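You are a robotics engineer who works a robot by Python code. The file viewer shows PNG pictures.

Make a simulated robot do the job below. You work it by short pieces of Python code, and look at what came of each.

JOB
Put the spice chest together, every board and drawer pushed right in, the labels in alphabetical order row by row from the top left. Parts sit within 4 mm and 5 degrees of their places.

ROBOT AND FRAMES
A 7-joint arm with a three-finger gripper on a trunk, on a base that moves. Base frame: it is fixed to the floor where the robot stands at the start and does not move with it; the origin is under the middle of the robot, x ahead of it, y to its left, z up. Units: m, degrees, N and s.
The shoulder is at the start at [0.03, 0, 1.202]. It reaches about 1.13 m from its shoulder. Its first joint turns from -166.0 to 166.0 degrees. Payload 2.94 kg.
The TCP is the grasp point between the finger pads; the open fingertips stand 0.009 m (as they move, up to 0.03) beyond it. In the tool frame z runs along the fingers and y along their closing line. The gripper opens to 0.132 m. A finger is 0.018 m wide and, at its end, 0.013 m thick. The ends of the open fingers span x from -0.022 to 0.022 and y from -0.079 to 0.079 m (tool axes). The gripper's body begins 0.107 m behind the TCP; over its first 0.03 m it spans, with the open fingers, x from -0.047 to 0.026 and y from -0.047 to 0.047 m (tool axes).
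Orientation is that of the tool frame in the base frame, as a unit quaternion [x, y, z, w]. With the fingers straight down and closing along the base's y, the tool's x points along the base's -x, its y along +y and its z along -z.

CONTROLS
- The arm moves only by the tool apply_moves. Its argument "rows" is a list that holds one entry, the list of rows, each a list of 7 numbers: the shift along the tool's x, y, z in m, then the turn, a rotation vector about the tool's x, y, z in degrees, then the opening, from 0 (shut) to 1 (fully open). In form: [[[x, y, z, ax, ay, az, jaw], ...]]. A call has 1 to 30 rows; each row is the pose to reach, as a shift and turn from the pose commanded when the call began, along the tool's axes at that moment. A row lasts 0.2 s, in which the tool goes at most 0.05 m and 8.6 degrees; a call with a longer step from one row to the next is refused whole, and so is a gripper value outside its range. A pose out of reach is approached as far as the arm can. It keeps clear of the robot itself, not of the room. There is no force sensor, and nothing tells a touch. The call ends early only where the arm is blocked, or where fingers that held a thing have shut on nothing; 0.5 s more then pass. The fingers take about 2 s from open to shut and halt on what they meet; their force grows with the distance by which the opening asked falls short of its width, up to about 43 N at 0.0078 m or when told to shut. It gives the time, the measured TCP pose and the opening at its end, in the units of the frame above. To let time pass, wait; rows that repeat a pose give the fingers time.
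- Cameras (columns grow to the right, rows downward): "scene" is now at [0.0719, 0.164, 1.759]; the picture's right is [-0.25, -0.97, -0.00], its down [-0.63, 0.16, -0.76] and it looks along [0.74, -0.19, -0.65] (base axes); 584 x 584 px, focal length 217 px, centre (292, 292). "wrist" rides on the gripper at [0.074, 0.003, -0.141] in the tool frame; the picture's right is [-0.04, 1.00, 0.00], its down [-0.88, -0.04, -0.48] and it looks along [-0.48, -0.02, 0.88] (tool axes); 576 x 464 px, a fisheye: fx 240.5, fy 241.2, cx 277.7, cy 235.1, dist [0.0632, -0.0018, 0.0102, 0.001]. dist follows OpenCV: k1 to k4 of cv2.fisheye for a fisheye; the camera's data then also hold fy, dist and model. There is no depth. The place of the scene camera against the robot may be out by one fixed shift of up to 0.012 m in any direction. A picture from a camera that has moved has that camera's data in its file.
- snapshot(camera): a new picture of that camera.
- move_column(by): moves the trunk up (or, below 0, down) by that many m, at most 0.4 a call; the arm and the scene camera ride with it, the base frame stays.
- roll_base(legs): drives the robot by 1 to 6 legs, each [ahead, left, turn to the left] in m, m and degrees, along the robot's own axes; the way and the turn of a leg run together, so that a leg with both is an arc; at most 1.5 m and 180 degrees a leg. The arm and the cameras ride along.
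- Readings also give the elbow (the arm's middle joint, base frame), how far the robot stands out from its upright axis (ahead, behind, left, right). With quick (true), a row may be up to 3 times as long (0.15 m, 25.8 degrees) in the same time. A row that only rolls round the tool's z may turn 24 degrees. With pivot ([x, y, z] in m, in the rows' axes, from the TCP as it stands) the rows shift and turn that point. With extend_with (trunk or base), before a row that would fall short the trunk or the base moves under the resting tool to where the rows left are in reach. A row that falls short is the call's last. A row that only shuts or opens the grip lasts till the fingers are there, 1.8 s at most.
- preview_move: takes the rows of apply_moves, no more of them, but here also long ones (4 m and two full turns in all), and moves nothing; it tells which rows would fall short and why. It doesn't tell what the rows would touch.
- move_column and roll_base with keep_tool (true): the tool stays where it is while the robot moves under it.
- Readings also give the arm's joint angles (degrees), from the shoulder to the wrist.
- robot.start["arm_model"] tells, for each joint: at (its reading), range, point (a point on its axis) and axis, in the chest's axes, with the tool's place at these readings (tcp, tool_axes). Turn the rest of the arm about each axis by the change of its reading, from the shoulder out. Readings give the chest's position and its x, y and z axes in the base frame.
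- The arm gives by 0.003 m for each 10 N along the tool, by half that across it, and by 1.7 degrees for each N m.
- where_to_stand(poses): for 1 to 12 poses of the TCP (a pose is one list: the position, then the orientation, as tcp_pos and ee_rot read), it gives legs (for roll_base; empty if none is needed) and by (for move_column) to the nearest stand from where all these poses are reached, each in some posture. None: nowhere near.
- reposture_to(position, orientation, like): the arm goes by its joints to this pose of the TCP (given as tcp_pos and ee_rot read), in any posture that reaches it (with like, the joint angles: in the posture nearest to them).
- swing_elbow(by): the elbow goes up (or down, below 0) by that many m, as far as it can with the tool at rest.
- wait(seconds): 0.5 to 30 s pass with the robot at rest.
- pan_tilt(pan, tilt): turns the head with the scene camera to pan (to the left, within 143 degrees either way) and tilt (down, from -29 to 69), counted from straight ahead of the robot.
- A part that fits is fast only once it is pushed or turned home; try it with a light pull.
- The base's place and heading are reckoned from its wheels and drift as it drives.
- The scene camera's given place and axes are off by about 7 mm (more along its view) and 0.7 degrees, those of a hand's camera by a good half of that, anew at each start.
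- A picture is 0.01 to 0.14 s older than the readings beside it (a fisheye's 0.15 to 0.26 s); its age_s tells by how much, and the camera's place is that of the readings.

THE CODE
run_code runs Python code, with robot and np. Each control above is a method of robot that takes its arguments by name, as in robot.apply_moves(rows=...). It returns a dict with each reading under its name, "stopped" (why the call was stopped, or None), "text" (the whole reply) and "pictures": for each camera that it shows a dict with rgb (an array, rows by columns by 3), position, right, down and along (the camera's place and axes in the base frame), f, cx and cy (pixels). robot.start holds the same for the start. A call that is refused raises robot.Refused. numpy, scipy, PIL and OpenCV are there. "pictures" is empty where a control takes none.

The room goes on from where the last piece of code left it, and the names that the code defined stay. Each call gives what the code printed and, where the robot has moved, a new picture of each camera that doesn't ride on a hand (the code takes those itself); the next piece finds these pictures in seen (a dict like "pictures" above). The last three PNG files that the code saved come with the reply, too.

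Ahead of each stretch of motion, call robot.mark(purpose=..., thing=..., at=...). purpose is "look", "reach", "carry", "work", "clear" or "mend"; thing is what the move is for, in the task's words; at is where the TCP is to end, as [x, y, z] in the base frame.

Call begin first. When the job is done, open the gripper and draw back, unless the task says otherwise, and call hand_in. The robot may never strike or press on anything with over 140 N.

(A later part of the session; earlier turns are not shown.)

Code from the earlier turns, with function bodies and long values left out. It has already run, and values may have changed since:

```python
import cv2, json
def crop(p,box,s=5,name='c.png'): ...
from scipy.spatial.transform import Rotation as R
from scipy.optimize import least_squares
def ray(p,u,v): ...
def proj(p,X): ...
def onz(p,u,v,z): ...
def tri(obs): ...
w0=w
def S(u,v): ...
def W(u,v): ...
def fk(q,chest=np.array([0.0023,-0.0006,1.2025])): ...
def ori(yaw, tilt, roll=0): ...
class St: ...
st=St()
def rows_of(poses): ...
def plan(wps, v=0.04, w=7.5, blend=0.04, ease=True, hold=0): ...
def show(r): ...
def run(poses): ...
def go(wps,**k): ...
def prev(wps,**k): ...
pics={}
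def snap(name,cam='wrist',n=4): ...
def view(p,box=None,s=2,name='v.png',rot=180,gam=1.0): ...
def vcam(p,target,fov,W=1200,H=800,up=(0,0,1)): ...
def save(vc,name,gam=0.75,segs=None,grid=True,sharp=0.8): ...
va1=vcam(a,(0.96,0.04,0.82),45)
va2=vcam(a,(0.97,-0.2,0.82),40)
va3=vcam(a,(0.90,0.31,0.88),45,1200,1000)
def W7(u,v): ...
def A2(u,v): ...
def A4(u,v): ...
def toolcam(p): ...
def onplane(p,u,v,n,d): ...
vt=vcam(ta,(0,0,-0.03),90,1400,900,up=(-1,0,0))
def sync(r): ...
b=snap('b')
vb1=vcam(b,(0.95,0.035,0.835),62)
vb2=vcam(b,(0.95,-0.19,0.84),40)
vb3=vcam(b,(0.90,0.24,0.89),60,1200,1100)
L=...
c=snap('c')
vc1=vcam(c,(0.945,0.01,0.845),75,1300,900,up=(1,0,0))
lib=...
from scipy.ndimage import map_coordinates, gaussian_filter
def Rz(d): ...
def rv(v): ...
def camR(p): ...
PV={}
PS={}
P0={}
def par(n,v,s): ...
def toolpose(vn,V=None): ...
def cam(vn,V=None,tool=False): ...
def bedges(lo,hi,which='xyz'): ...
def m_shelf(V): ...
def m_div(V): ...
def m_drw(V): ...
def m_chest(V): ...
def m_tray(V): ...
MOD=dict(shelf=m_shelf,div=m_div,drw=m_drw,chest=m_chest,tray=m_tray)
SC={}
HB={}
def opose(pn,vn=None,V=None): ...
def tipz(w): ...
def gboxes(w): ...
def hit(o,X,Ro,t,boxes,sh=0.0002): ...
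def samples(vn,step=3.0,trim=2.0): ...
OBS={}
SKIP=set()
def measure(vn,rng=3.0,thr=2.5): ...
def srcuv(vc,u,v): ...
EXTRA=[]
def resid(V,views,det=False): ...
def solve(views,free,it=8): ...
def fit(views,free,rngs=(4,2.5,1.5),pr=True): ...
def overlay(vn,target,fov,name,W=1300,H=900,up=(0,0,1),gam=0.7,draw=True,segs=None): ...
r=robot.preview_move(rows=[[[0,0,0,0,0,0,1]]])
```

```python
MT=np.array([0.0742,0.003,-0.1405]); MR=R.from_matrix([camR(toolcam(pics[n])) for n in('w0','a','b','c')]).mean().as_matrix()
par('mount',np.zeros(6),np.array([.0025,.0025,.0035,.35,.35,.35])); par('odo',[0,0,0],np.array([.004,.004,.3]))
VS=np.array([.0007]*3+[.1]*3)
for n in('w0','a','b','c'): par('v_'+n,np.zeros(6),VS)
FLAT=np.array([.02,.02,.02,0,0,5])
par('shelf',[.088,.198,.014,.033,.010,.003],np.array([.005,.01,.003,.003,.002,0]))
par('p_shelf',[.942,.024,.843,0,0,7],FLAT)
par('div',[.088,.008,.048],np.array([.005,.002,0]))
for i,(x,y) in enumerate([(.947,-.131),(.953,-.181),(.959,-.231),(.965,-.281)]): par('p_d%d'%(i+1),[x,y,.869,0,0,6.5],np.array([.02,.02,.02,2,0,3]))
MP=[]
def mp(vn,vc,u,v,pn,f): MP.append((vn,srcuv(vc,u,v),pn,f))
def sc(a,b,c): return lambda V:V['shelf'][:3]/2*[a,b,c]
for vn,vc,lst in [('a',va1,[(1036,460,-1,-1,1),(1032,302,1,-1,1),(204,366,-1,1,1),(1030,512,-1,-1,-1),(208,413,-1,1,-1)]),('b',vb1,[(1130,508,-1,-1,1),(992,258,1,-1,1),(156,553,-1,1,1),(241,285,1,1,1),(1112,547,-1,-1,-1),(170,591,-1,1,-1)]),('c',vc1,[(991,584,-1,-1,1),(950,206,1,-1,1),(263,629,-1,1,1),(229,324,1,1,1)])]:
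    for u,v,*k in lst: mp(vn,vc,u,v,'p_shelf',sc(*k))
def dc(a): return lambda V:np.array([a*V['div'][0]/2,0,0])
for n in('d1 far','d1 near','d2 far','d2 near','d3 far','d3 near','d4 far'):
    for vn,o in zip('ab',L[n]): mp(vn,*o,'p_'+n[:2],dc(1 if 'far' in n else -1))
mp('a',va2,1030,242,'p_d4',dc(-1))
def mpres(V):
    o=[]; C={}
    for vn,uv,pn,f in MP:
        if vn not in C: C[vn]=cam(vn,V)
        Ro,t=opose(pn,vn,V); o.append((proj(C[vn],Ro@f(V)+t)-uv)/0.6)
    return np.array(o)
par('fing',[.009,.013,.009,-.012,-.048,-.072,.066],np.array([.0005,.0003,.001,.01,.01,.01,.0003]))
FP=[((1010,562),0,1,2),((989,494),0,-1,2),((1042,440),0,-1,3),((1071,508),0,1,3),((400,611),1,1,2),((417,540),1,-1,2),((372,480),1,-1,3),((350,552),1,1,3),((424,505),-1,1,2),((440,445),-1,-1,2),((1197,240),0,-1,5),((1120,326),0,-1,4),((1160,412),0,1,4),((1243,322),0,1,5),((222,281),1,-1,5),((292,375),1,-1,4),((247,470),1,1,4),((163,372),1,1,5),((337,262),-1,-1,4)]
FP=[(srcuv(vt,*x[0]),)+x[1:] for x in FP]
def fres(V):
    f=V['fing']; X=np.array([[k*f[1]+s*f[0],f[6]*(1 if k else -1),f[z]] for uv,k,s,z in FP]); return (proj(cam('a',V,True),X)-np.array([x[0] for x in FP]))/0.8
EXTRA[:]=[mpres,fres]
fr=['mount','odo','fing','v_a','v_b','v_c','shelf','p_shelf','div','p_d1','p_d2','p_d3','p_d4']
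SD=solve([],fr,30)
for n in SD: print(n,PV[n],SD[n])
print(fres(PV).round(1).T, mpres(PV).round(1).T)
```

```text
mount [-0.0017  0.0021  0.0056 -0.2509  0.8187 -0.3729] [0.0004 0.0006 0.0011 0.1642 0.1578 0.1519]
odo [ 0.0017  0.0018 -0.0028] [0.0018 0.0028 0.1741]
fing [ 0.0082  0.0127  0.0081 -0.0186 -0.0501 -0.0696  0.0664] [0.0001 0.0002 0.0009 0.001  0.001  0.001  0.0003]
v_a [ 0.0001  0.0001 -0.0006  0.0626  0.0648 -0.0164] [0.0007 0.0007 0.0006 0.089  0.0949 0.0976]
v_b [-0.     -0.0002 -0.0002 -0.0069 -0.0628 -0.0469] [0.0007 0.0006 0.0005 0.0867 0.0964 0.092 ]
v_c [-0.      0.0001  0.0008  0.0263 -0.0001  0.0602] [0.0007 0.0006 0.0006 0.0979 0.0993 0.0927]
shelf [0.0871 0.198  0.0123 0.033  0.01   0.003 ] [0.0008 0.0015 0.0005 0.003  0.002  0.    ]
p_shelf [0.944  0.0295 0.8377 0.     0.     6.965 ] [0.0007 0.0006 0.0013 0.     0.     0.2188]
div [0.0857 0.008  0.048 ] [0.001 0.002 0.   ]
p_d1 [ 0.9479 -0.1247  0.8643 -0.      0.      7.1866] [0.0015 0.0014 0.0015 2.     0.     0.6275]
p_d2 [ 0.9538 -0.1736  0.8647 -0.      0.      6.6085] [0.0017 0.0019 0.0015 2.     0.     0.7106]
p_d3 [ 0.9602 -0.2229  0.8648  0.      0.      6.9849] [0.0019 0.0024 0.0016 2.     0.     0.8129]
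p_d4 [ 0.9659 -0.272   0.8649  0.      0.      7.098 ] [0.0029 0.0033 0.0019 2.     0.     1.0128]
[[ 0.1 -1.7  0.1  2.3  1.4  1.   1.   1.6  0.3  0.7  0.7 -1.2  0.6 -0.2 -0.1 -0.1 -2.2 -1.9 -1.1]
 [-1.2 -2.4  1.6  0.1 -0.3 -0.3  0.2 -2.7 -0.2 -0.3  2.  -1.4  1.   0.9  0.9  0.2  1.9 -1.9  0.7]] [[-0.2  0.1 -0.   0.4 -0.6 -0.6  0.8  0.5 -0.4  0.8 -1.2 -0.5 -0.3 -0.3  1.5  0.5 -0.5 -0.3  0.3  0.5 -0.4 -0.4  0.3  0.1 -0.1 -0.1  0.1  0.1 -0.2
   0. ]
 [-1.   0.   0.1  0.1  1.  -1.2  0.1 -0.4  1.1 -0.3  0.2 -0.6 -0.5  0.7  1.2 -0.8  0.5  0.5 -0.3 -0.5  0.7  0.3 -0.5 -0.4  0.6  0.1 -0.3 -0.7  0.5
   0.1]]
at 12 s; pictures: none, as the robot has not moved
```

```python
par('drw',[.085,.056,.048,.005,.008,.05,.007,.021],np.array([.005,.004,.004,.001,.002,.003,.003,.003]))
DR=dict(clo=dict(ftl=(141,548),ftr=(333,580),btr=(498,368),btl=(329,355),fbr=(398,727)),pep=dict(ftl=(437,625),ftr=(724,602),btr=(716,367),btl=(510,382),fbl=(505,772),fbr=(753,750)),mac=dict(ftl=(808,630),ftr=(1118,622),btr=(1072,368),btl=(855,370),fbl=(838,780),fbr=(1107,772)),nut=dict(ftl=(1212,615),ftr=(1478,563),btr=(1315,342),btl=(1113,365),fbl=(1190,762)),all=dict(ftl=(1608,555),ftr=(1808,505),btr=(1612,323),btl=(1440,342),fbl=(1552,705)),gin=dict(ftl=(1868,485),btl=(1668,312),btr=(1793,291),fbl=(1808,628)))
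def drc(k): return lambda V:V['drw'][:3]*[k[0]=='b',.5 if k[2]=='l' else -.5,.5 if k[1]=='t' else -.5]
for i,(n,d) in enumerate(DR.items()):
    par('p_'+n,[.745+.01*i,.09-.078*i,.843,0,0,7],np.array([.03,.03,.02,0,0,10]))
    for k,uv in d.items(): MP.append(('a',np.array(A4(*uv)[1:]),'p_'+n,drc(k)))
for n,k,uv in [('nut','btr',(850,28)),('nut','btl',(853,177)),('nut','ftl',(1011,186)),('mac','btr',(852,193)),('mac','btl',(838,330)),('mac','ftl',(984,339)),('mac','ftr',(1004,225)),('pep','ftr',(965,376)),('pep','ftl',(955,472))]:
    MP.append(('c',np.array(uv)/2-.25,'p_'+n,drc(k)))
par('tray',[.30,.48],.03); par('p_tray',[1.0,.145,.819,0,0,7],FLAT)
def tc(a,b): return lambda V:np.array([-a*V['tray'][0],-b*V['tray'][1],0])
mp('b',vb1,201,337,'p_tray',tc(0,0)); MP.append(('a',np.array(A4(125,800)[1:]),'p_tray',tc(1,0))); MP.append(('a',np.array(A2(1120,735)[1:]),'p_tray',tc(1,1)))
#ow,oh,sh,sd,g,gw,gd,ww,dd,di,zt0,zt1,ov,zb1,zb0,bb
par('chest',[.096,.056,.008,.004,.033,.010,.003,.112,.096,.088,.072,.080,.004,-.108,-.114,.112],np.array([.004,.004,.002,.001,.002,.001,.001,.005,.005,0,.005,.005,.002,.006,.006,.008]))
par('p_chest',[.83,.335,.918,0,0,1],FLAT)
def cc(f): return lambda V:np.array(f(*V['chest']))
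def cf(expr): return eval('lambda V:np.array((lambda ow,oh,sh,sd,g,gw,gd,ww,dd,di,zt0,zt1,ov,zb1,zb0,bb:(%s))(*V["chest"]))'%expr)
for vn,vc,u,v,e in [('a',va3,585,840,'-ov,-ww-ov,zb0'),('b',vb3,408,936,'-ov,-ww-ov,zb0'),('a',va3,888,718,'bb,-ww-ov,zb1'),('b',vb3,776,762,'bb,-ww-ov,zb1'),('a',va3,550,626,'0,-ow,-oh'),('b',vb3,362,705,'0,-ow,-oh'),('a',va3,546,462,'0,-ow,-sh'),('b',vb3,343,524,'0,-ow,-sh'),('a',va3,544,410,'0,-ow,sh'),('a',va3,540,231,'0,-ow,oh'),('a',va3,253,200,'0,ow,oh'),('a',va3,273,496,'0,ow,-oh'),('a',va3,220,140,'-ov,ww+ov,zt1'),('a',va3,575,143,'-ov,-ww-ov,zt1'),('a',va3,250,620,'-ov,ww+ov,zb0'),('b',vb3,714,765,'dd,-ww,zb1'),('c',vc1,95,408,'bb,-ww-ov,zb1')]:
    mp(vn,vc,u,v,'p_chest',cf(e))
def ties(V):
    o=[(V['p_'+n][2]-V['drw'][2]/2-V['p_tray'][2])/.0002 for n in DR]+[(V['p_d%d'%i][2]-V['p_d1'][2])/.0002 for i in(2,3,4)]
    return np.array(o)
EXTRA[:]=[lambda V:mpres(V)*.5,lambda V:fres(V)*.5,ties]
ALL=[('shelf','p_shelf'),('tray','p_tray'),('chest','p_chest')]+[('div','p_d%d'%i) for i in(1,2,3,4)]+[('drw','p_'+n) for n in DR]
for vn in 'abc': SC[vn]=ALL
for i,e in enumerate(m_div(PV)[0]):
    if e[:,2].max()<-.01:
        for vn in 'abc':
            for k in(1,2,3,4): SKIP.add((vn,'p_d%d'%k,i))
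fr=[n for n in PV if n!='v_w0']
solve([],fr,20)
import time; t0=time.time(); fit(['a','b','c'],fr,(2.5,2,1.5)); print(time.time()-t0)
overlay('a',(0.85,0.0,0.85),100,'v1.png',1600,900); overlay('b',(0.95,0.0,0.85),100,'v2.png',1600,900); overlay('c',(0.9,0.0,0.85),95,'v3.png',1400,1100,up=(1,0,0))
```

```text
mount [-0.0004  0.003   0.0056 -0.1014  0.3101 -0.0095] +- [0.0004 0.0005 0.0011 0.1005 0.0666 0.1314]
odo [0.0028 0.0026 0.0426] +- [0.0014 0.0018 0.1103]
v_a [ 0.0001  0.0001 -0.0025  0.0832  0.0431 -0.0189] +- [0.0007 0.0007 0.0004 0.0641 0.0671 0.0918]
v_b [ 0.0001 -0.0001  0.0009  0.0373 -0.0233  0.0118] +- [0.0006 0.0006 0.0004 0.0644 0.0708 0.0738]
v_c [-0.0001 -0.      0.0016  0.0472 -0.0479  0.0109] +- [0.0006 0.0006 0.0005 0.0718 0.0883 0.0744]
shelf [0.0882 0.1981 0.0127 0.0331 0.0094 0.003 ] +- [0.0006 0.0012 0.0002 0.0002 0.0001 0.    ]
p_shelf [0.9443 0.0303 0.8392 0.     0.     6.4853] +- [0.0007 0.0006 0.001  0.     0.     0.1613]
div [0.0864 0.0081 0.048 ] +- [0.0006 0.0001 0.    ]
p_d1 [ 0.9464 -0.1231  0.8654  0.7173  0.      6.4827] +- [0.0008 0.001  0.001  0.6865 0.     0.2071]
p_d2 [ 0.9523 -0.1719  0.8654 -0.9976  0.      6.2485] +- [0.0009 0.0013 0.001  0.646  0.     0.287 ]
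p_d3 [ 0.958  -0.2207  0.8654 -0.8022  0.      6.2806] +- [0.0011 0.0016 0.001  0.8075 0.     0.3343]
p_d4 [ 0.9634 -0.2691  0.8654 -1.8872  0.      6.233 ] +- [0.0013 0.0019 0.001  1.0953 0.     0.4423]
fing [ 0.0084  0.0129  0.0079 -0.019  -0.0504 -0.0699  0.0665] +- [0.0002 0.0002 0.0009 0.0013 0.0011 0.0011 0.0003]
drw [0.0865 0.056  0.0464 0.0055 0.0094 0.0504 0.0049 0.021 ] +- [0.0005 0.0004 0.0003 0.0001 0.0001 0.0004 0.0001 0.0002]
p_clo [0.7303 0.0926 0.8444 0.     0.     6.6656] +- [0.0013 0.001  0.001  0.     0.     0.2124]
p_pep [ 0.7394  0.01    0.8445  0.      0.     19.623 ] +- [0.0012 0.0008 0.001  0.     0.     0.1885]
p_mac [ 0.7481 -0.0622  0.8445  0.      0.      6.5238] +- [0.0012 0.0009 0.001  0.     0.     0.1818]
p_nut [ 0.7586 -0.1338  0.8445  0.      0.     11.135 ] +- [0.0012 0.0012 0.001  0.     0.     0.1778]
p_all [ 0.7661 -0.217   0.8444  0.      0.      6.495 ] +- [0.0013 0.0016 0.001  0.     0.     0.2277]
p_gin [ 0.7766 -0.2944  0.8444  0.      0.      6.6693] +- [0.0014 0.0021 0.001  0.     0.     0.2648]
tray [0.2921 0.444 ] +- [0.0018 0.0034]
p_tray [0.9797 0.1549 0.8213 0.     0.     7.4585] +- [0.0009 0.0011 0.0011 0.     0.     0.1614]
chest [ 0.0932  0.0554  0.0074  0.0042  0.0329  0.0103  0.003   0.1093  0.0963  0.088   0.0719  0.0778  0.0046 -0.1066 -0.1114  0.119 ] +- [0.0009 0.0004 0.0005 0.0007 0.0006 0.0008 0.001  0.001  0.0007 0.     0.005  0.0006 0.0005 0.0008 0.0008 0.0009]
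p_chest [0.8321 0.3343 0.9181 0.     0.     1.171 ] +- [0.0012 0.0023 0.0009 0.     0.     0.2098]
{('a', 'p_shelf'): (154, 0.17), ('a', 'p_tray'): (97, 0.54), ('a', 'p_chest'): (286, 0.17), ('a', 'p_d1'): (40, 0.18), ('a', 'p_d2'): (45, 0.14), ('a', 'p_d3'): (44, 0.14), ('a', 'p_d4'): (40, 0.17), ('a', 'p_clo'): (184, 0.2), ('a', 'p_pep'): (212, 0.14), ('a', 'p_mac'): (210, 0.23), ('a', 'p_nut'): (230, 0.13), ('a', 'p_all'): (198, 0.24), ('a', 'p_gin'): (160, 0.28), ('b', 'p_shelf'): (325, 0.14), ('b', 'p_tray'): (91, 0.55), ('b', 'p_chest'): (230, 0.18), ('b', 'p_d1'): (83, 0.18), ('b', 'p_d2'): (78, 0.16), ('b', 'p_d3'): (51, 0.12), ('b', 'p_d4'): (29, 0.14), ('b', 'p_clo'): (36, 0.27), ('b', 'p_pep'): (3, 0.14), ('b', 'p_mac'): (54, 0.38), ('c', 'p_shelf'): (305, 0.11), ('c', 'p_tray'): (84, 0.34), ('c', 'p_chest'): (55, 0.26), ('c', 'p_d1'): (98, 0.15), ('c', 'p_pep'): (123, 0.33), ('c', 'p_mac'): (197, 0.18), ('c', 'p_nut'): (204, 0.17), ('c', 'p_all'): (3, 0.89)}
19.123446464538574
at 12 s; pictures: v1.png, v2.png, v3.png
```

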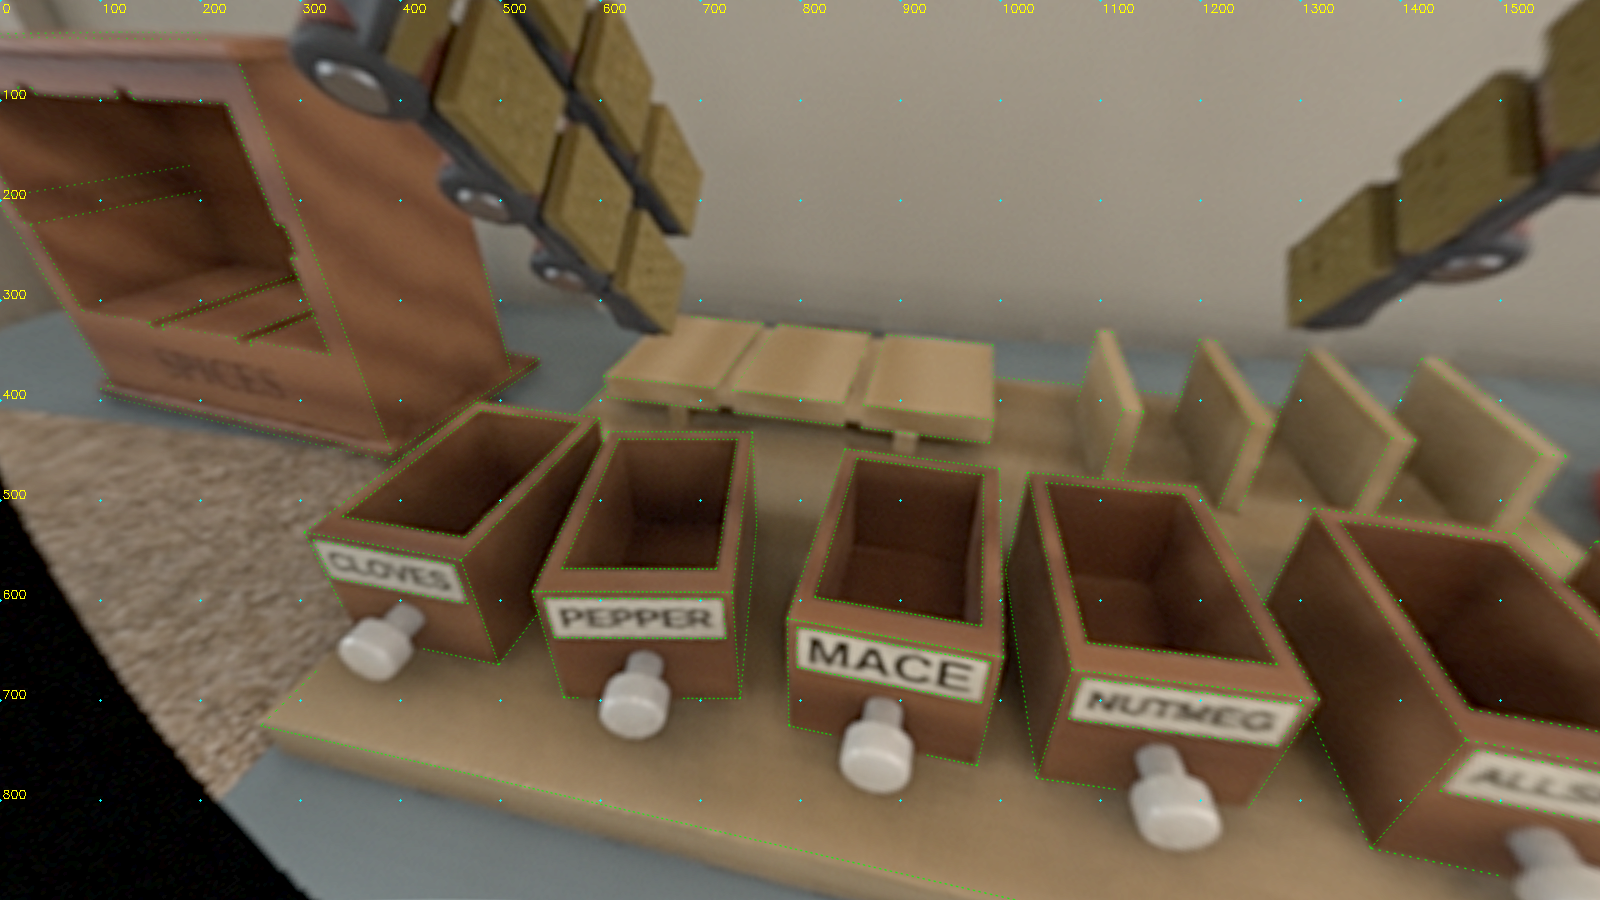

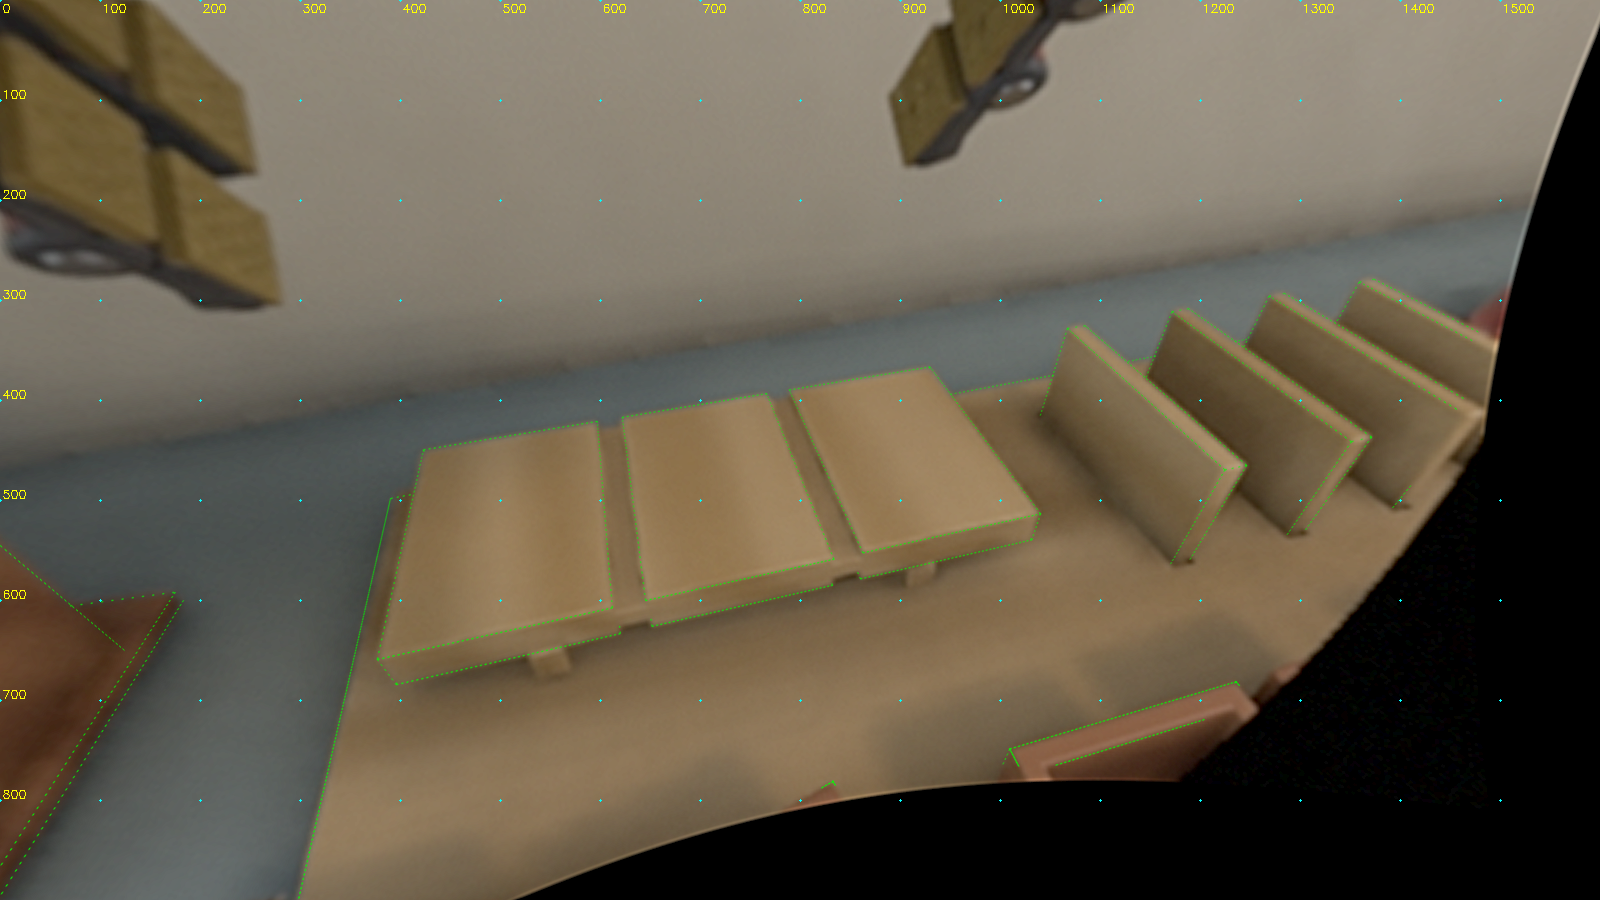

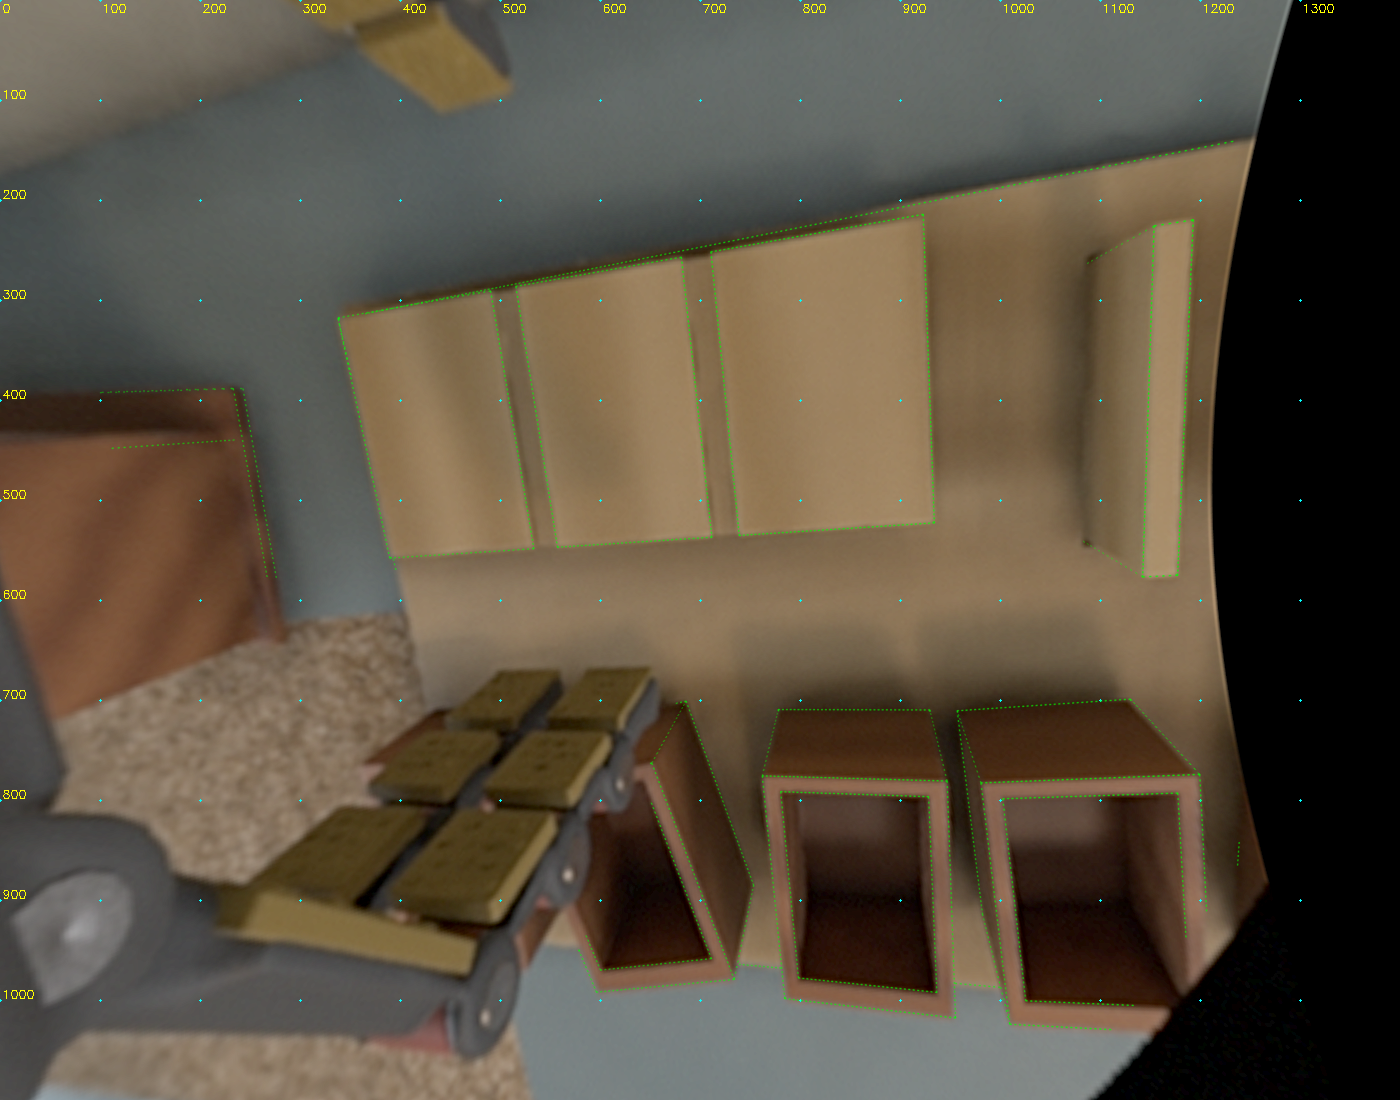

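```python
MP[:]=[m for m in MP if m[2]!='p_tray']
PV['p_tray'][0]+=0.004; PV['p_tray'][5]=6.5; PV['tray'][0]+=0.004; PV['chest'][8]+=0.003
def ties(V):
    o=[(V['p_'+n][2]-V['p_mac'][2])/.0002 for n in DR]+[(V['p_d%d'%i][2]-V['p_d1'][2])/.0002 for i in(2,3,4)]
    return np.array(o)
EXTRA[:]=[lambda V:mpres(V)*.15,lambda V:fres(V)*.5,ties]
fit(['a','b','c'],fr,(3,2,1.5,1.5))
overlay('a',(0.87,0.32,0.9),45,'v1.png',1200,1000); overlay('b',(0.90,0.24,0.89),70,'v2.png',1200,1000)
```

```text
mount [-0.0004  0.0031  0.0056 -0.0741  0.321   0.0113] +- [0.0004 0.0005 0.0011 0.1011 0.0666 0.1321]
odo [0.0028 0.0026 0.0416] +- [0.0014 0.0018 0.11  ]
v_a [ 0.0001  0.0001 -0.0025  0.0869  0.0374 -0.0193] +- [0.0007 0.0007 0.0004 0.064  0.0669 0.0918]
v_b [ 0.0002 -0.0001  0.0008  0.043  -0.0236  0.0017] +- [0.0006 0.0006 0.0004 0.0645 0.0705 0.0738]
v_c [-0.0002 -0.      0.0017  0.0387 -0.0512  0.0224] +- [0.0006 0.0006 0.0005 0.0717 0.0884 0.0743]
shelf [0.0882 0.1981 0.0127 0.0331 0.0094 0.003 ] +- [0.0006 0.0012 0.0002 0.0002 0.0001 0.    ]
p_shelf [0.9443 0.0303 0.8391 0.     0.     6.4615] +- [0.0007 0.0006 0.001  0.     0.     0.1623]
div [0.0864 0.0081 0.048 ] +- [0.0006 0.0001 0.    ]
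p_d1 [ 0.9464 -0.1231  0.8653  0.6815  0.      6.4525] +- [0.0008 0.001  0.001  0.6947 0.     0.2086]
p_d2 [ 0.9522 -0.1719  0.8653 -1.0232  0.      6.2186] +- [0.0009 0.0013 0.001  0.6482 0.     0.2893]
p_d3 [ 0.9579 -0.2208  0.8653 -0.8481  0.      6.2406] +- [0.0011 0.0016 0.001  0.7751 0.     0.3316]
p_d4 [ 0.9633 -0.2692  0.8653 -1.9614  0.      6.2752] +- [0.0013 0.0019 0.001  1.1253 0.     0.4529]
fing [ 0.0084  0.0129  0.0079 -0.019  -0.0504 -0.0699  0.0665] +- [0.0002 0.0002 0.0009 0.0013 0.0011 0.0011 0.0003]
drw [0.0865 0.0561 0.0464 0.0055 0.0094 0.0504 0.0049 0.021 ] +- [0.0005 0.0004 0.0003 0.0001 0.0001 0.0004 0.0001 0.0002]
p_clo [0.7303 0.0926 0.8444 0.     0.     6.5907] +- [0.0013 0.001  0.001  0.     0.     0.213 ]
p_pep [ 0.7394  0.0101  0.8445  0.      0.     19.5647] +- [0.0012 0.0008 0.001  0.     0.     0.1899]
p_mac [ 0.7481 -0.0621  0.8445  0.      0.      6.4864] +- [0.0012 0.0009 0.001  0.     0.     0.1832]
p_nut [ 0.7585 -0.1338  0.8445  0.      0.     11.0716] +- [0.0012 0.0012 0.001  0.     0.     0.1785]
p_all [ 0.766  -0.217   0.8444  0.      0.      6.5031] +- [0.0013 0.0016 0.001  0.     0.     0.2314]
p_gin [ 0.7764 -0.2942  0.8444  0.      0.      6.6251] +- [0.0014 0.0021 0.001  0.     0.     0.2674]
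tray [0.2951 0.4542] +- [0.0018 0.003 ]
p_tray [0.9842 0.1543 0.8203 0.     0.     6.6325] +- [0.0009 0.0011 0.0012 0.     0.     0.1593]
chest [ 0.0936  0.0555  0.0077  0.0042  0.0329  0.0103  0.003   0.1096  0.0962  0.088   0.072   0.0779  0.0048 -0.1065 -0.111   0.1189] +- [0.0009 0.0004 0.0007 0.0007 0.0006 0.0008 0.001  0.001  0.0007 0.     0.005  0.0006 0.0006 0.0008 0.0009 0.0009]
p_chest [0.8324 0.3346 0.918  0.     0.     1.0508] +- [0.0012 0.0023 0.0009 0.     0.     0.2175]
{('a', 'p_shelf'): (154, 0.16), ('a', 'p_tray'): (179, 0.14), ('a', 'p_chest'): (287, 0.17), ('a', 'p_d1'): (40, 0.19), ('a', 'p_d2'): (48, 0.13), ('a', 'p_d3'): (45, 0.13), ('a', 'p_d4'): (40, 0.17), ('a', 'p_clo'): (185, 0.2), ('a', 'p_pep'): (213, 0.15), ('a', 'p_mac'): (210, 0.2), ('a', 'p_nut'): (228, 0.14), ('a', 'p_all'): (199, 0.23), ('a', 'p_gin'): (160, 0.27), ('b', 'p_shelf'): (325, 0.13), ('b', 'p_tray'): (94, 0.16), ('b', 'p_chest'): (228, 0.16), ('b', 'p_d1'): (84, 0.16), ('b', 'p_d2'): (78, 0.17), ('b', 'p_d3'): (51, 0.11), ('b', 'p_d4'): (29, 0.13), ('b', 'p_clo'): (35, 0.29), ('b', 'p_pep'): (3, 0.13), ('b', 'p_mac'): (54, 0.45), ('c', 'p_shelf'): (305, 0.1), ('c', 'p_tray'): (105, 0.18), ('c', 'p_chest'): (51, 0.26), ('c', 'p_d1'): (97, 0.16), ('c', 'p_pep'): (122, 0.32), ('c', 'p_mac'): (199, 0.18), ('c', 'p_nut'): (201, 0.19), ('c', 'p_all'): (3, 1.0)}
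at 12 s; pictures: v1.png, v2.png
```

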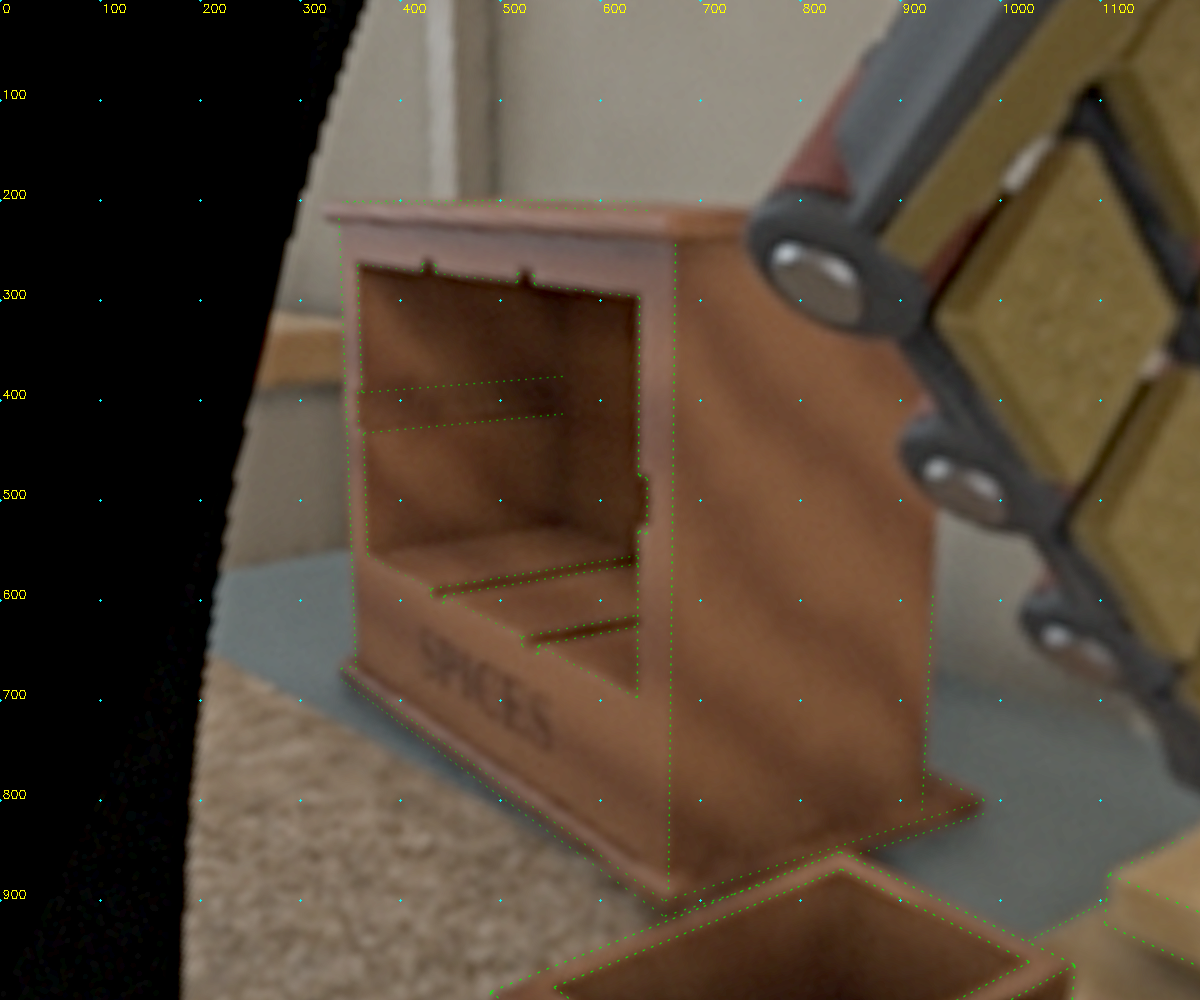

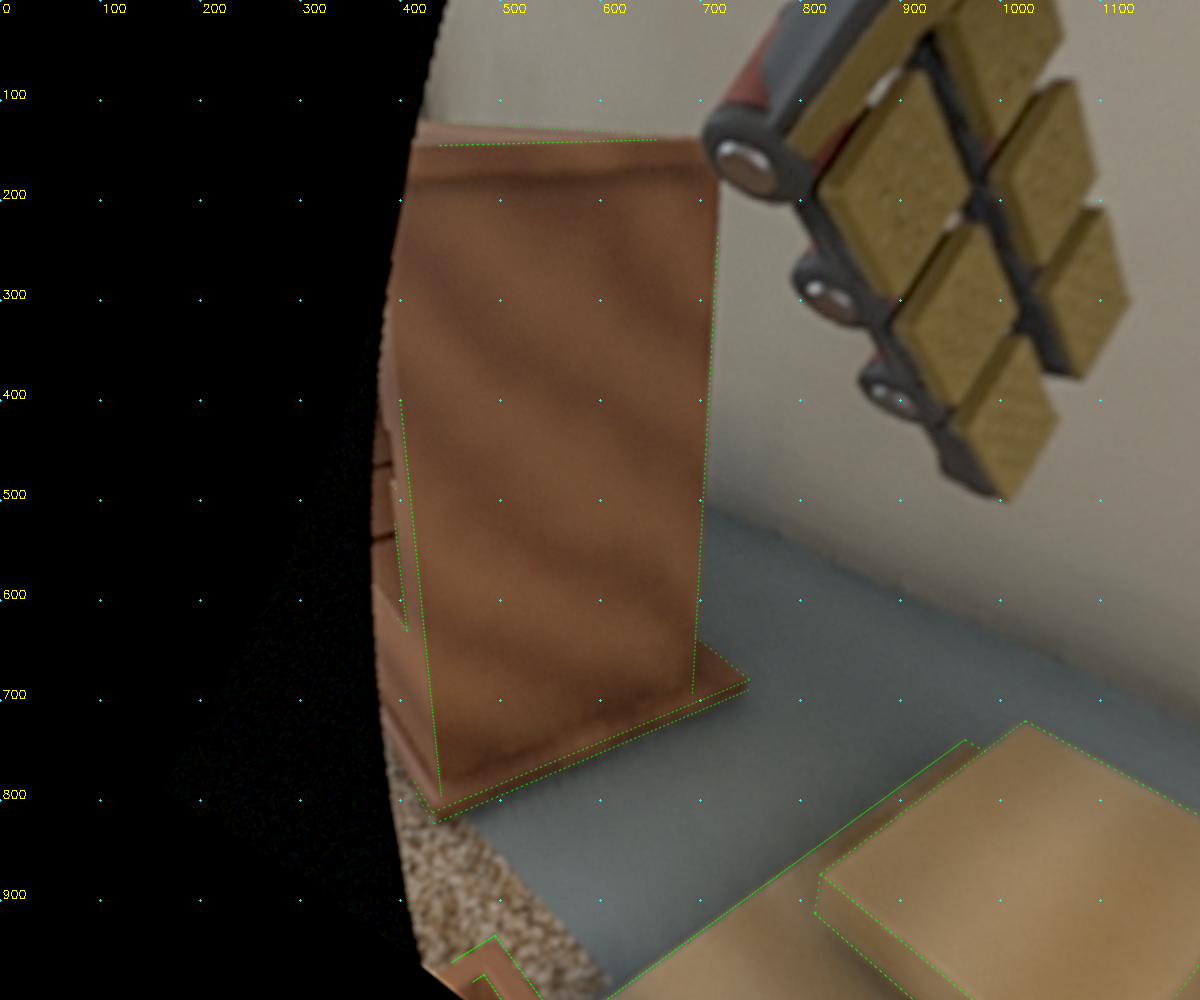

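```python
def reg(name,scene,gain=0.7):
    p=snap(name); p['w']=st.r['width']; Rt,tt=toolpose(name)
    p['cmd']=(st.p.copy(),st.R)
    print('cam-tcp',np.round((tt-st.p)*1000,1),np.round((R.from_matrix(Rt)*st.R.inv()).as_rotvec(degrees=True),2))
    p['tt']=0.6*tt+0.4*p['tcp']; p['Rt']=R.concatenate([R.from_matrix(Rt),p['rot']]).mean([.6,.4]).as_matrix()
    par('v_'+name,np.zeros(6),VS); SC[name]=scene
    if gain:
        st.p=st.p+gain*(p['tt']-st.p); st.R=R.from_rotvec(gain*(R.from_matrix(p['Rt'])*st.R.inv()).as_rotvec())*st.R
    return p
print(pics['c']['tt'],st.p)
st.p=st.p+0.8*((pics['c']['tt']+c['tcp'])/2-st.p); st.R=R.from_rotvec(0.7*(R.concatenate([R.from_matrix(c['Rt']),c['rot']]).mean()*st.R.inv()).as_rotvec())*st.R
G=np.array([0.9443,0.0303,0.8595]); Q=ori(6.5,90,-90)
robot.mark(purpose='reach',thing='shelf board',at=G.tolist())
run(plan([(G,Q,0.8)],v=0.02)+[(G,Q,0.8),(G,Q,0.61)])
d=reg('d',ALL,0); view(d,None,2,'v.png',rot=0)
```

```text
[0.9469 0.0271 0.9149] [0.945 0.027 0.915]
t 14.4 tcp [0.9443 0.03   0.8607] err mm [ 0.  -0.3  1.2] rot err [0.24 0.09 0.15] w 0.0887 q [6.3, 48.2, 36.8, 38.2, 0.4, 56.3, -103.2] chest z 1.1984 stopped None
cam-tcp [ 0.5 -0.7 -1. ] [0.25 0.03 0.18]
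at 14 s; pictures: scene, v.png
```

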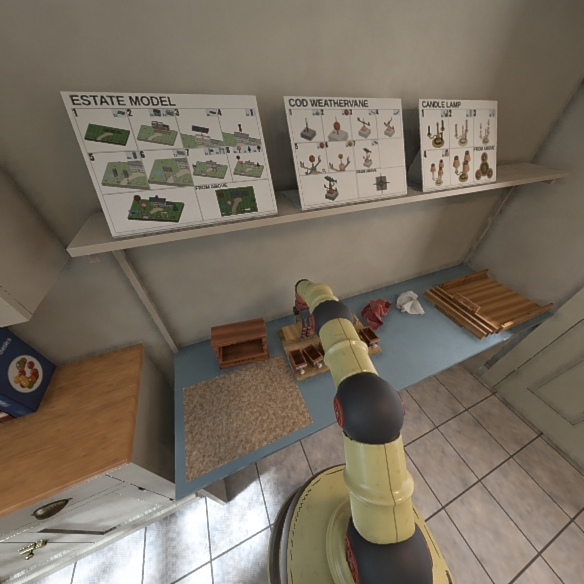

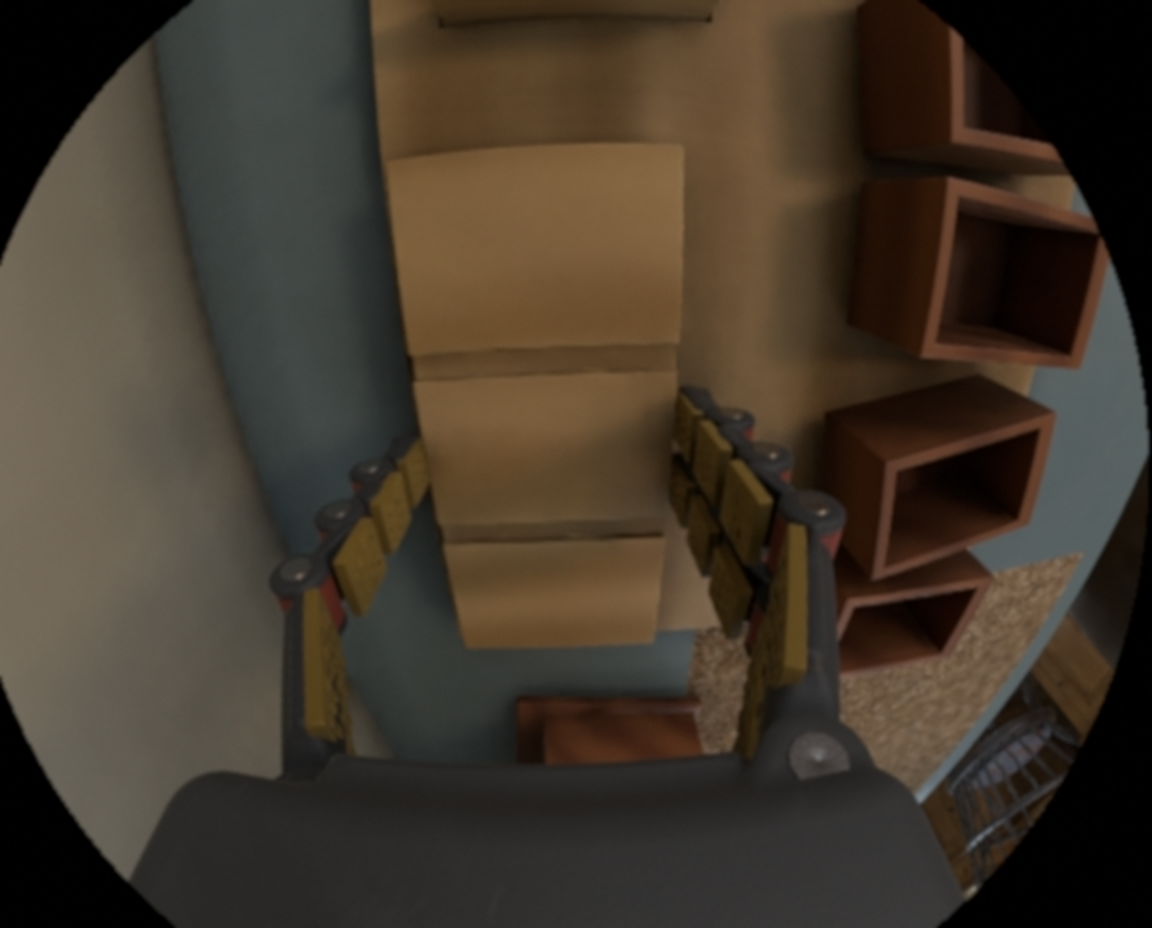

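```python
def CH(x,y,z):
    Ro,t=opose('p_chest'); return Ro@np.array([x,y,z])+t
cy=PV['p_chest'][5]
T=CH(0.009,0,0.078+0.0267+0.02)
robot.mark(purpose='carry',thing='shelf board',at=(T-[0,0,0.02]).tolist())
wp=[(G+[0,0,0.03],Q,0.61,0.02),((0.925,0.05,0.99),ori(5,90,-90),0.61),((0.895,0.11,1.06),ori(4,90,-90),0.61),(T+[0.008,-0.04,0.012],ori(cy,90,-90),0.61),(T,ori(cy,90,-90),0.61,0.025)]
r=prev(wp)
if 'every row is in reach' in r['text']:
    go(wp)
    HB['h_s1']=ori(0,90,-90).inv().as_matrix(); par('h_s1',[0,0,-0.0205,0,0,0],np.array([.001,.003,.003,2,2,1]))
    e=reg('e',[('chest','p_chest'),('shelf','h_s1'),('tray','p_tray'),('drw','p_clo'),('drw','p_pep')]); view(e,None,2,'v.png',rot=0)
```

```text
15 every row is in reach
t 18.3 tcp [0.8401 0.3349 1.0426] err mm [-1.3  0.2 -0.1] rot err [ 0.   -0.16  0.08] w 0.0887 q [-18.6, 22.7, 40.0, 55.0, -0.1, 61.9, -72.4] chest z 1.1971 stopped None
cam-tcp [-1. -0. -1.] [-0.15 -0.19  0.11]
at 18 s; pictures: scene, v.png
```

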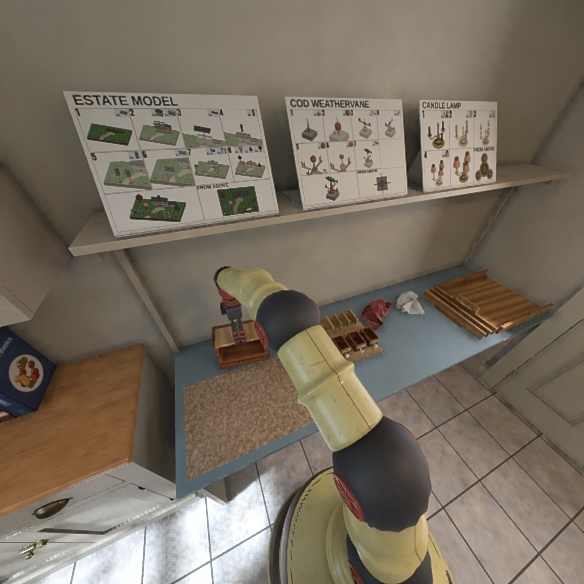

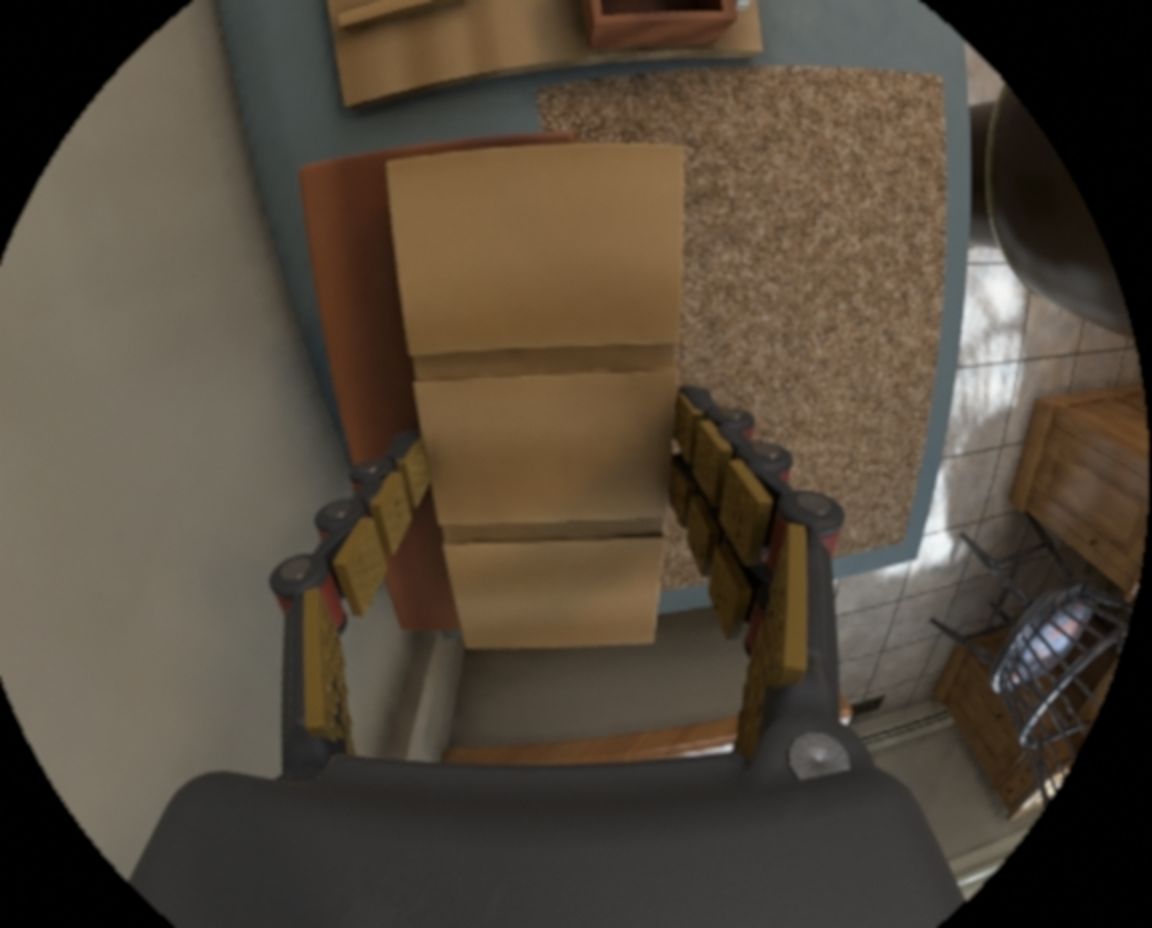

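```python
lib=lib.replace("top=((-ov,-ww-ov,zt0),(dd,ww+ov,zt1))","top=((-ov,-ww-ov,zt0),(V['topb'][0],ww+ov,zt1))")
import re
def redo(fn):
    m=re.search(r'^def %s\(.*?(?=^\S)'%fn,lib[lib.index('def %s('%fn):]+'\nX',re.S|re.M); s=lib[lib.index('def %s('%fn):]; ls=s.split('\n'); o=[ls[0]]
    for l in ls[1:]:
        if l and not l.startswith(' '): break
        o.append(l)
    exec('\n'.join(o),globals())
redo('m_chest'); MOD['chest']=m_chest; par('topb',[0.1],0.005)
for uv,ex in [((300,168),'dd+.004,-ww-ov,zt1'),((578,133),'-ov,-ww-ov,zt1'),((401,630),'dd+.004,ww+ov,zt1')]:
    print(onz(cam('e'),uv[0]/2-.25,uv[1]/2-.25,0.996),CH(*cf(ex)(PV)))
SC['d']=[('shelf','h_s1')]+ALL[1:]
EXTRA.append(lambda V:np.array([(V['shelf'][0]-0.0893)/0.0006]))
fr=[n for n in PV if n!='v_w0']
fit(list('abcde'),fr,(5,3,1.5))
overlay('e',(0.86,0.3,0.99),100,'v1.png',1300,1000,up=(1,0,0));
```

```text
[0.9299 0.2282 0.996 ] [0.9347 0.222  0.9959]
[0.8272 0.2261 0.996 ] [0.8297 0.2201 0.9959]
[0.9263 0.4555 0.996 ] [0.9305 0.4508 0.9959]
mount [ 0.0002  0.0033  0.0036 -0.0137  0.2938  0.0821] +- [0.0003 0.0004 0.0008 0.0724 0.0555 0.1012]
odo [0.0005 0.0007 0.1353] +- [0.001  0.0016 0.1036]
v_a [ 0.      0.     -0.0026  0.0861  0.0468  0.0085] +- [0.0007 0.0007 0.0004 0.0586 0.0608 0.0913]
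v_b [-0.0003  0.0004  0.0008  0.0506  0.017   0.1091] +- [0.0006 0.0005 0.0004 0.0599 0.0649 0.0618]
v_c [-0.0005 -0.0001  0.0011  0.0593  0.0225  0.0721] +- [0.0004 0.0004 0.0004 0.0628 0.0702 0.0581]
shelf [0.0892 0.2005 0.0129 0.0334 0.0094 0.003 ] +- [0.0002 0.0005 0.0001 0.0001 0.0001 0.    ]
p_shelf [0.9439 0.0306 0.8382 0.     0.     6.4498] +- [0.0005 0.0004 0.0008 0.     0.     0.1204]
div [0.0874 0.0082 0.048 ] +- [0.0003 0.0001 0.    ]
p_d1 [ 0.9459 -0.1245  0.8647  1.3948  0.      6.4363] +- [0.0006 0.0006 0.0008 0.5168 0.     0.1735]
p_d2 [ 0.9519 -0.1738  0.8647 -0.9164  0.      6.2275] +- [0.0008 0.0008 0.0008 0.6479 0.     0.2664]
p_d3 [ 0.9576 -0.2232  0.8647 -0.7427  0.      6.2018] +- [0.0009 0.0009 0.0008 0.7688 0.     0.3088]
p_d4 [ 0.9631 -0.2721  0.8647 -1.9094  0.      6.2605] +- [0.0011 0.001  0.0008 1.1303 0.     0.4406]
fing [ 0.0084  0.0129  0.0072 -0.0204 -0.0519 -0.0716  0.0668] +- [0.0002 0.0002 0.0009 0.0012 0.001  0.0009 0.0003]
drw [0.0875 0.0566 0.0468 0.0055 0.0094 0.051  0.0049 0.0212] +- [0.0002 0.0001 0.0002 0.     0.0001 0.0002 0.0001 0.0001]
p_clo [0.7275 0.0939 0.8435 0.     0.     6.6547] +- [0.0006 0.0006 0.0008 0.     0.     0.1702]
p_pep [ 0.7367  0.0103  0.8436  0.      0.     19.5229] +- [0.0006 0.0006 0.0008 0.     0.     0.1383]
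p_mac [ 0.7455 -0.0628  0.8436  0.      0.      6.4604] +- [0.0006 0.0006 0.0008 0.     0.     0.1349]
p_nut [ 0.7561 -0.1353  0.8437  0.      0.     11.039 ] +- [0.0007 0.0007 0.0008 0.     0.     0.134 ]
p_all [ 0.7636 -0.2194  0.8436  0.      0.      6.506 ] +- [0.0008 0.0009 0.0008 0.     0.     0.2033]
p_gin [ 0.7742 -0.2975  0.8436  0.      0.      6.6204] +- [0.0009 0.0011 0.0008 0.     0.     0.2449]
tray [0.2983 0.4595] +- [0.0007 0.0014]
p_tray [0.9838 0.1562 0.8191 0.     0.     6.687 ] +- [0.0005 0.0005 0.0008 0.     0.     0.1159]
chest [ 0.0972  0.0564  0.0081  0.0043  0.0333  0.0103  0.003   0.1148  0.0956  0.088   0.0719  0.0793  0.0055 -0.1085 -0.1086  0.1217] +- [0.0007 0.0002 0.0007 0.0007 0.0006 0.0008 0.001  0.0007 0.0004 0.     0.005  0.0003 0.0005 0.0005 0.0005 0.0005]
p_chest [0.8314 0.3405 0.9177 0.     0.     0.398 ] +- [0.0008 0.0012 0.0008 0.     0.     0.157 ]
v_d [ 0.0005 -0.      0.0008  0.0568 -0.183  -0.1025] +- [0.0004 0.0004 0.0004 0.0656 0.0683 0.0615]
h_s1 [-0.0003 -0.0001 -0.0218 -0.0729 -0.0554 -0.1673] +- [0.0002 0.0003 0.0008 0.0846 0.1836 0.1108]
v_e [ 0.0004 -0.0004 -0.      0.0078  0.0102 -0.0504] +- [0.0006 0.0006 0.0005 0.0841 0.0803 0.0688]
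topb [0.099] +- [0.0006]
{('a', 'p_shelf'): (152, 0.16), ('a', 'p_tray'): (180, 0.15), ('a', 'p_chest'): (314, 0.24), ('a', 'p_d1'): (41, 0.19), ('a', 'p_d2'): (48, 0.15), ('a', 'p_d3'): (46, 0.11), ('a', 'p_d4'): (40, 0.19), ('a', 'p_clo'): (183, 0.2), ('a', 'p_pep'): (213, 0.18), ('a', 'p_mac'): (209, 0.23), ('a', 'p_nut'): (227, 0.14), ('a', 'p_all'): (201, 0.24), ('a', 'p_gin'): (161, 0.29), ('b', 'p_shelf'): (325, 0.15), ('b', 'p_tray'): (94, 0.19), ('b', 'p_chest'): (237, 0.18), ('b', 'p_d1'): (83, 0.23), ('b', 'p_d2'): (78, 0.17), ('b', 'p_d3'): (52, 0.1), ('b', 'p_d4'): (29, 0.14), ('b', 'p_clo'): (37, 0.28), ('b', 'p_pep'): (3, 0.13), ('b', 'p_mac'): (54, 0.41), ('c', 'p_shelf'): (305, 0.1), ('c', 'p_tray'): (81, 0.19), ('c', 'p_chest'): (56, 0.35), ('c', 'p_d1'): (97, 0.15), ('c', 'p_pep'): (123, 0.32), ('c', 'p_mac'): (196, 0.14), ('c', 'p_nut'): (199, 0.18), ('c', 'p_all'): (2, 0.85), ('d', 'h_s1'): (313, 0.12), ('d', 'p_tray'): (72, 0.56), ('d', 'p_d1'): (7, 0.4), ('d', 'p_clo'): (40, 0.26), ('d', 'p_pep'): (208, 0.34), ('d', 'p_mac'): (211, 0.19), ('d', 'p_nut'): (110, 0.22), ('e', 'p_chest'): (48, 0.23), ('e', 'h_s1'): (308, 0.16), ('e', 'p_tray'): (87, 0.17), ('e', 'p_clo'): (62, 0.19)}
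at 18 s; pictures: v1.png
```

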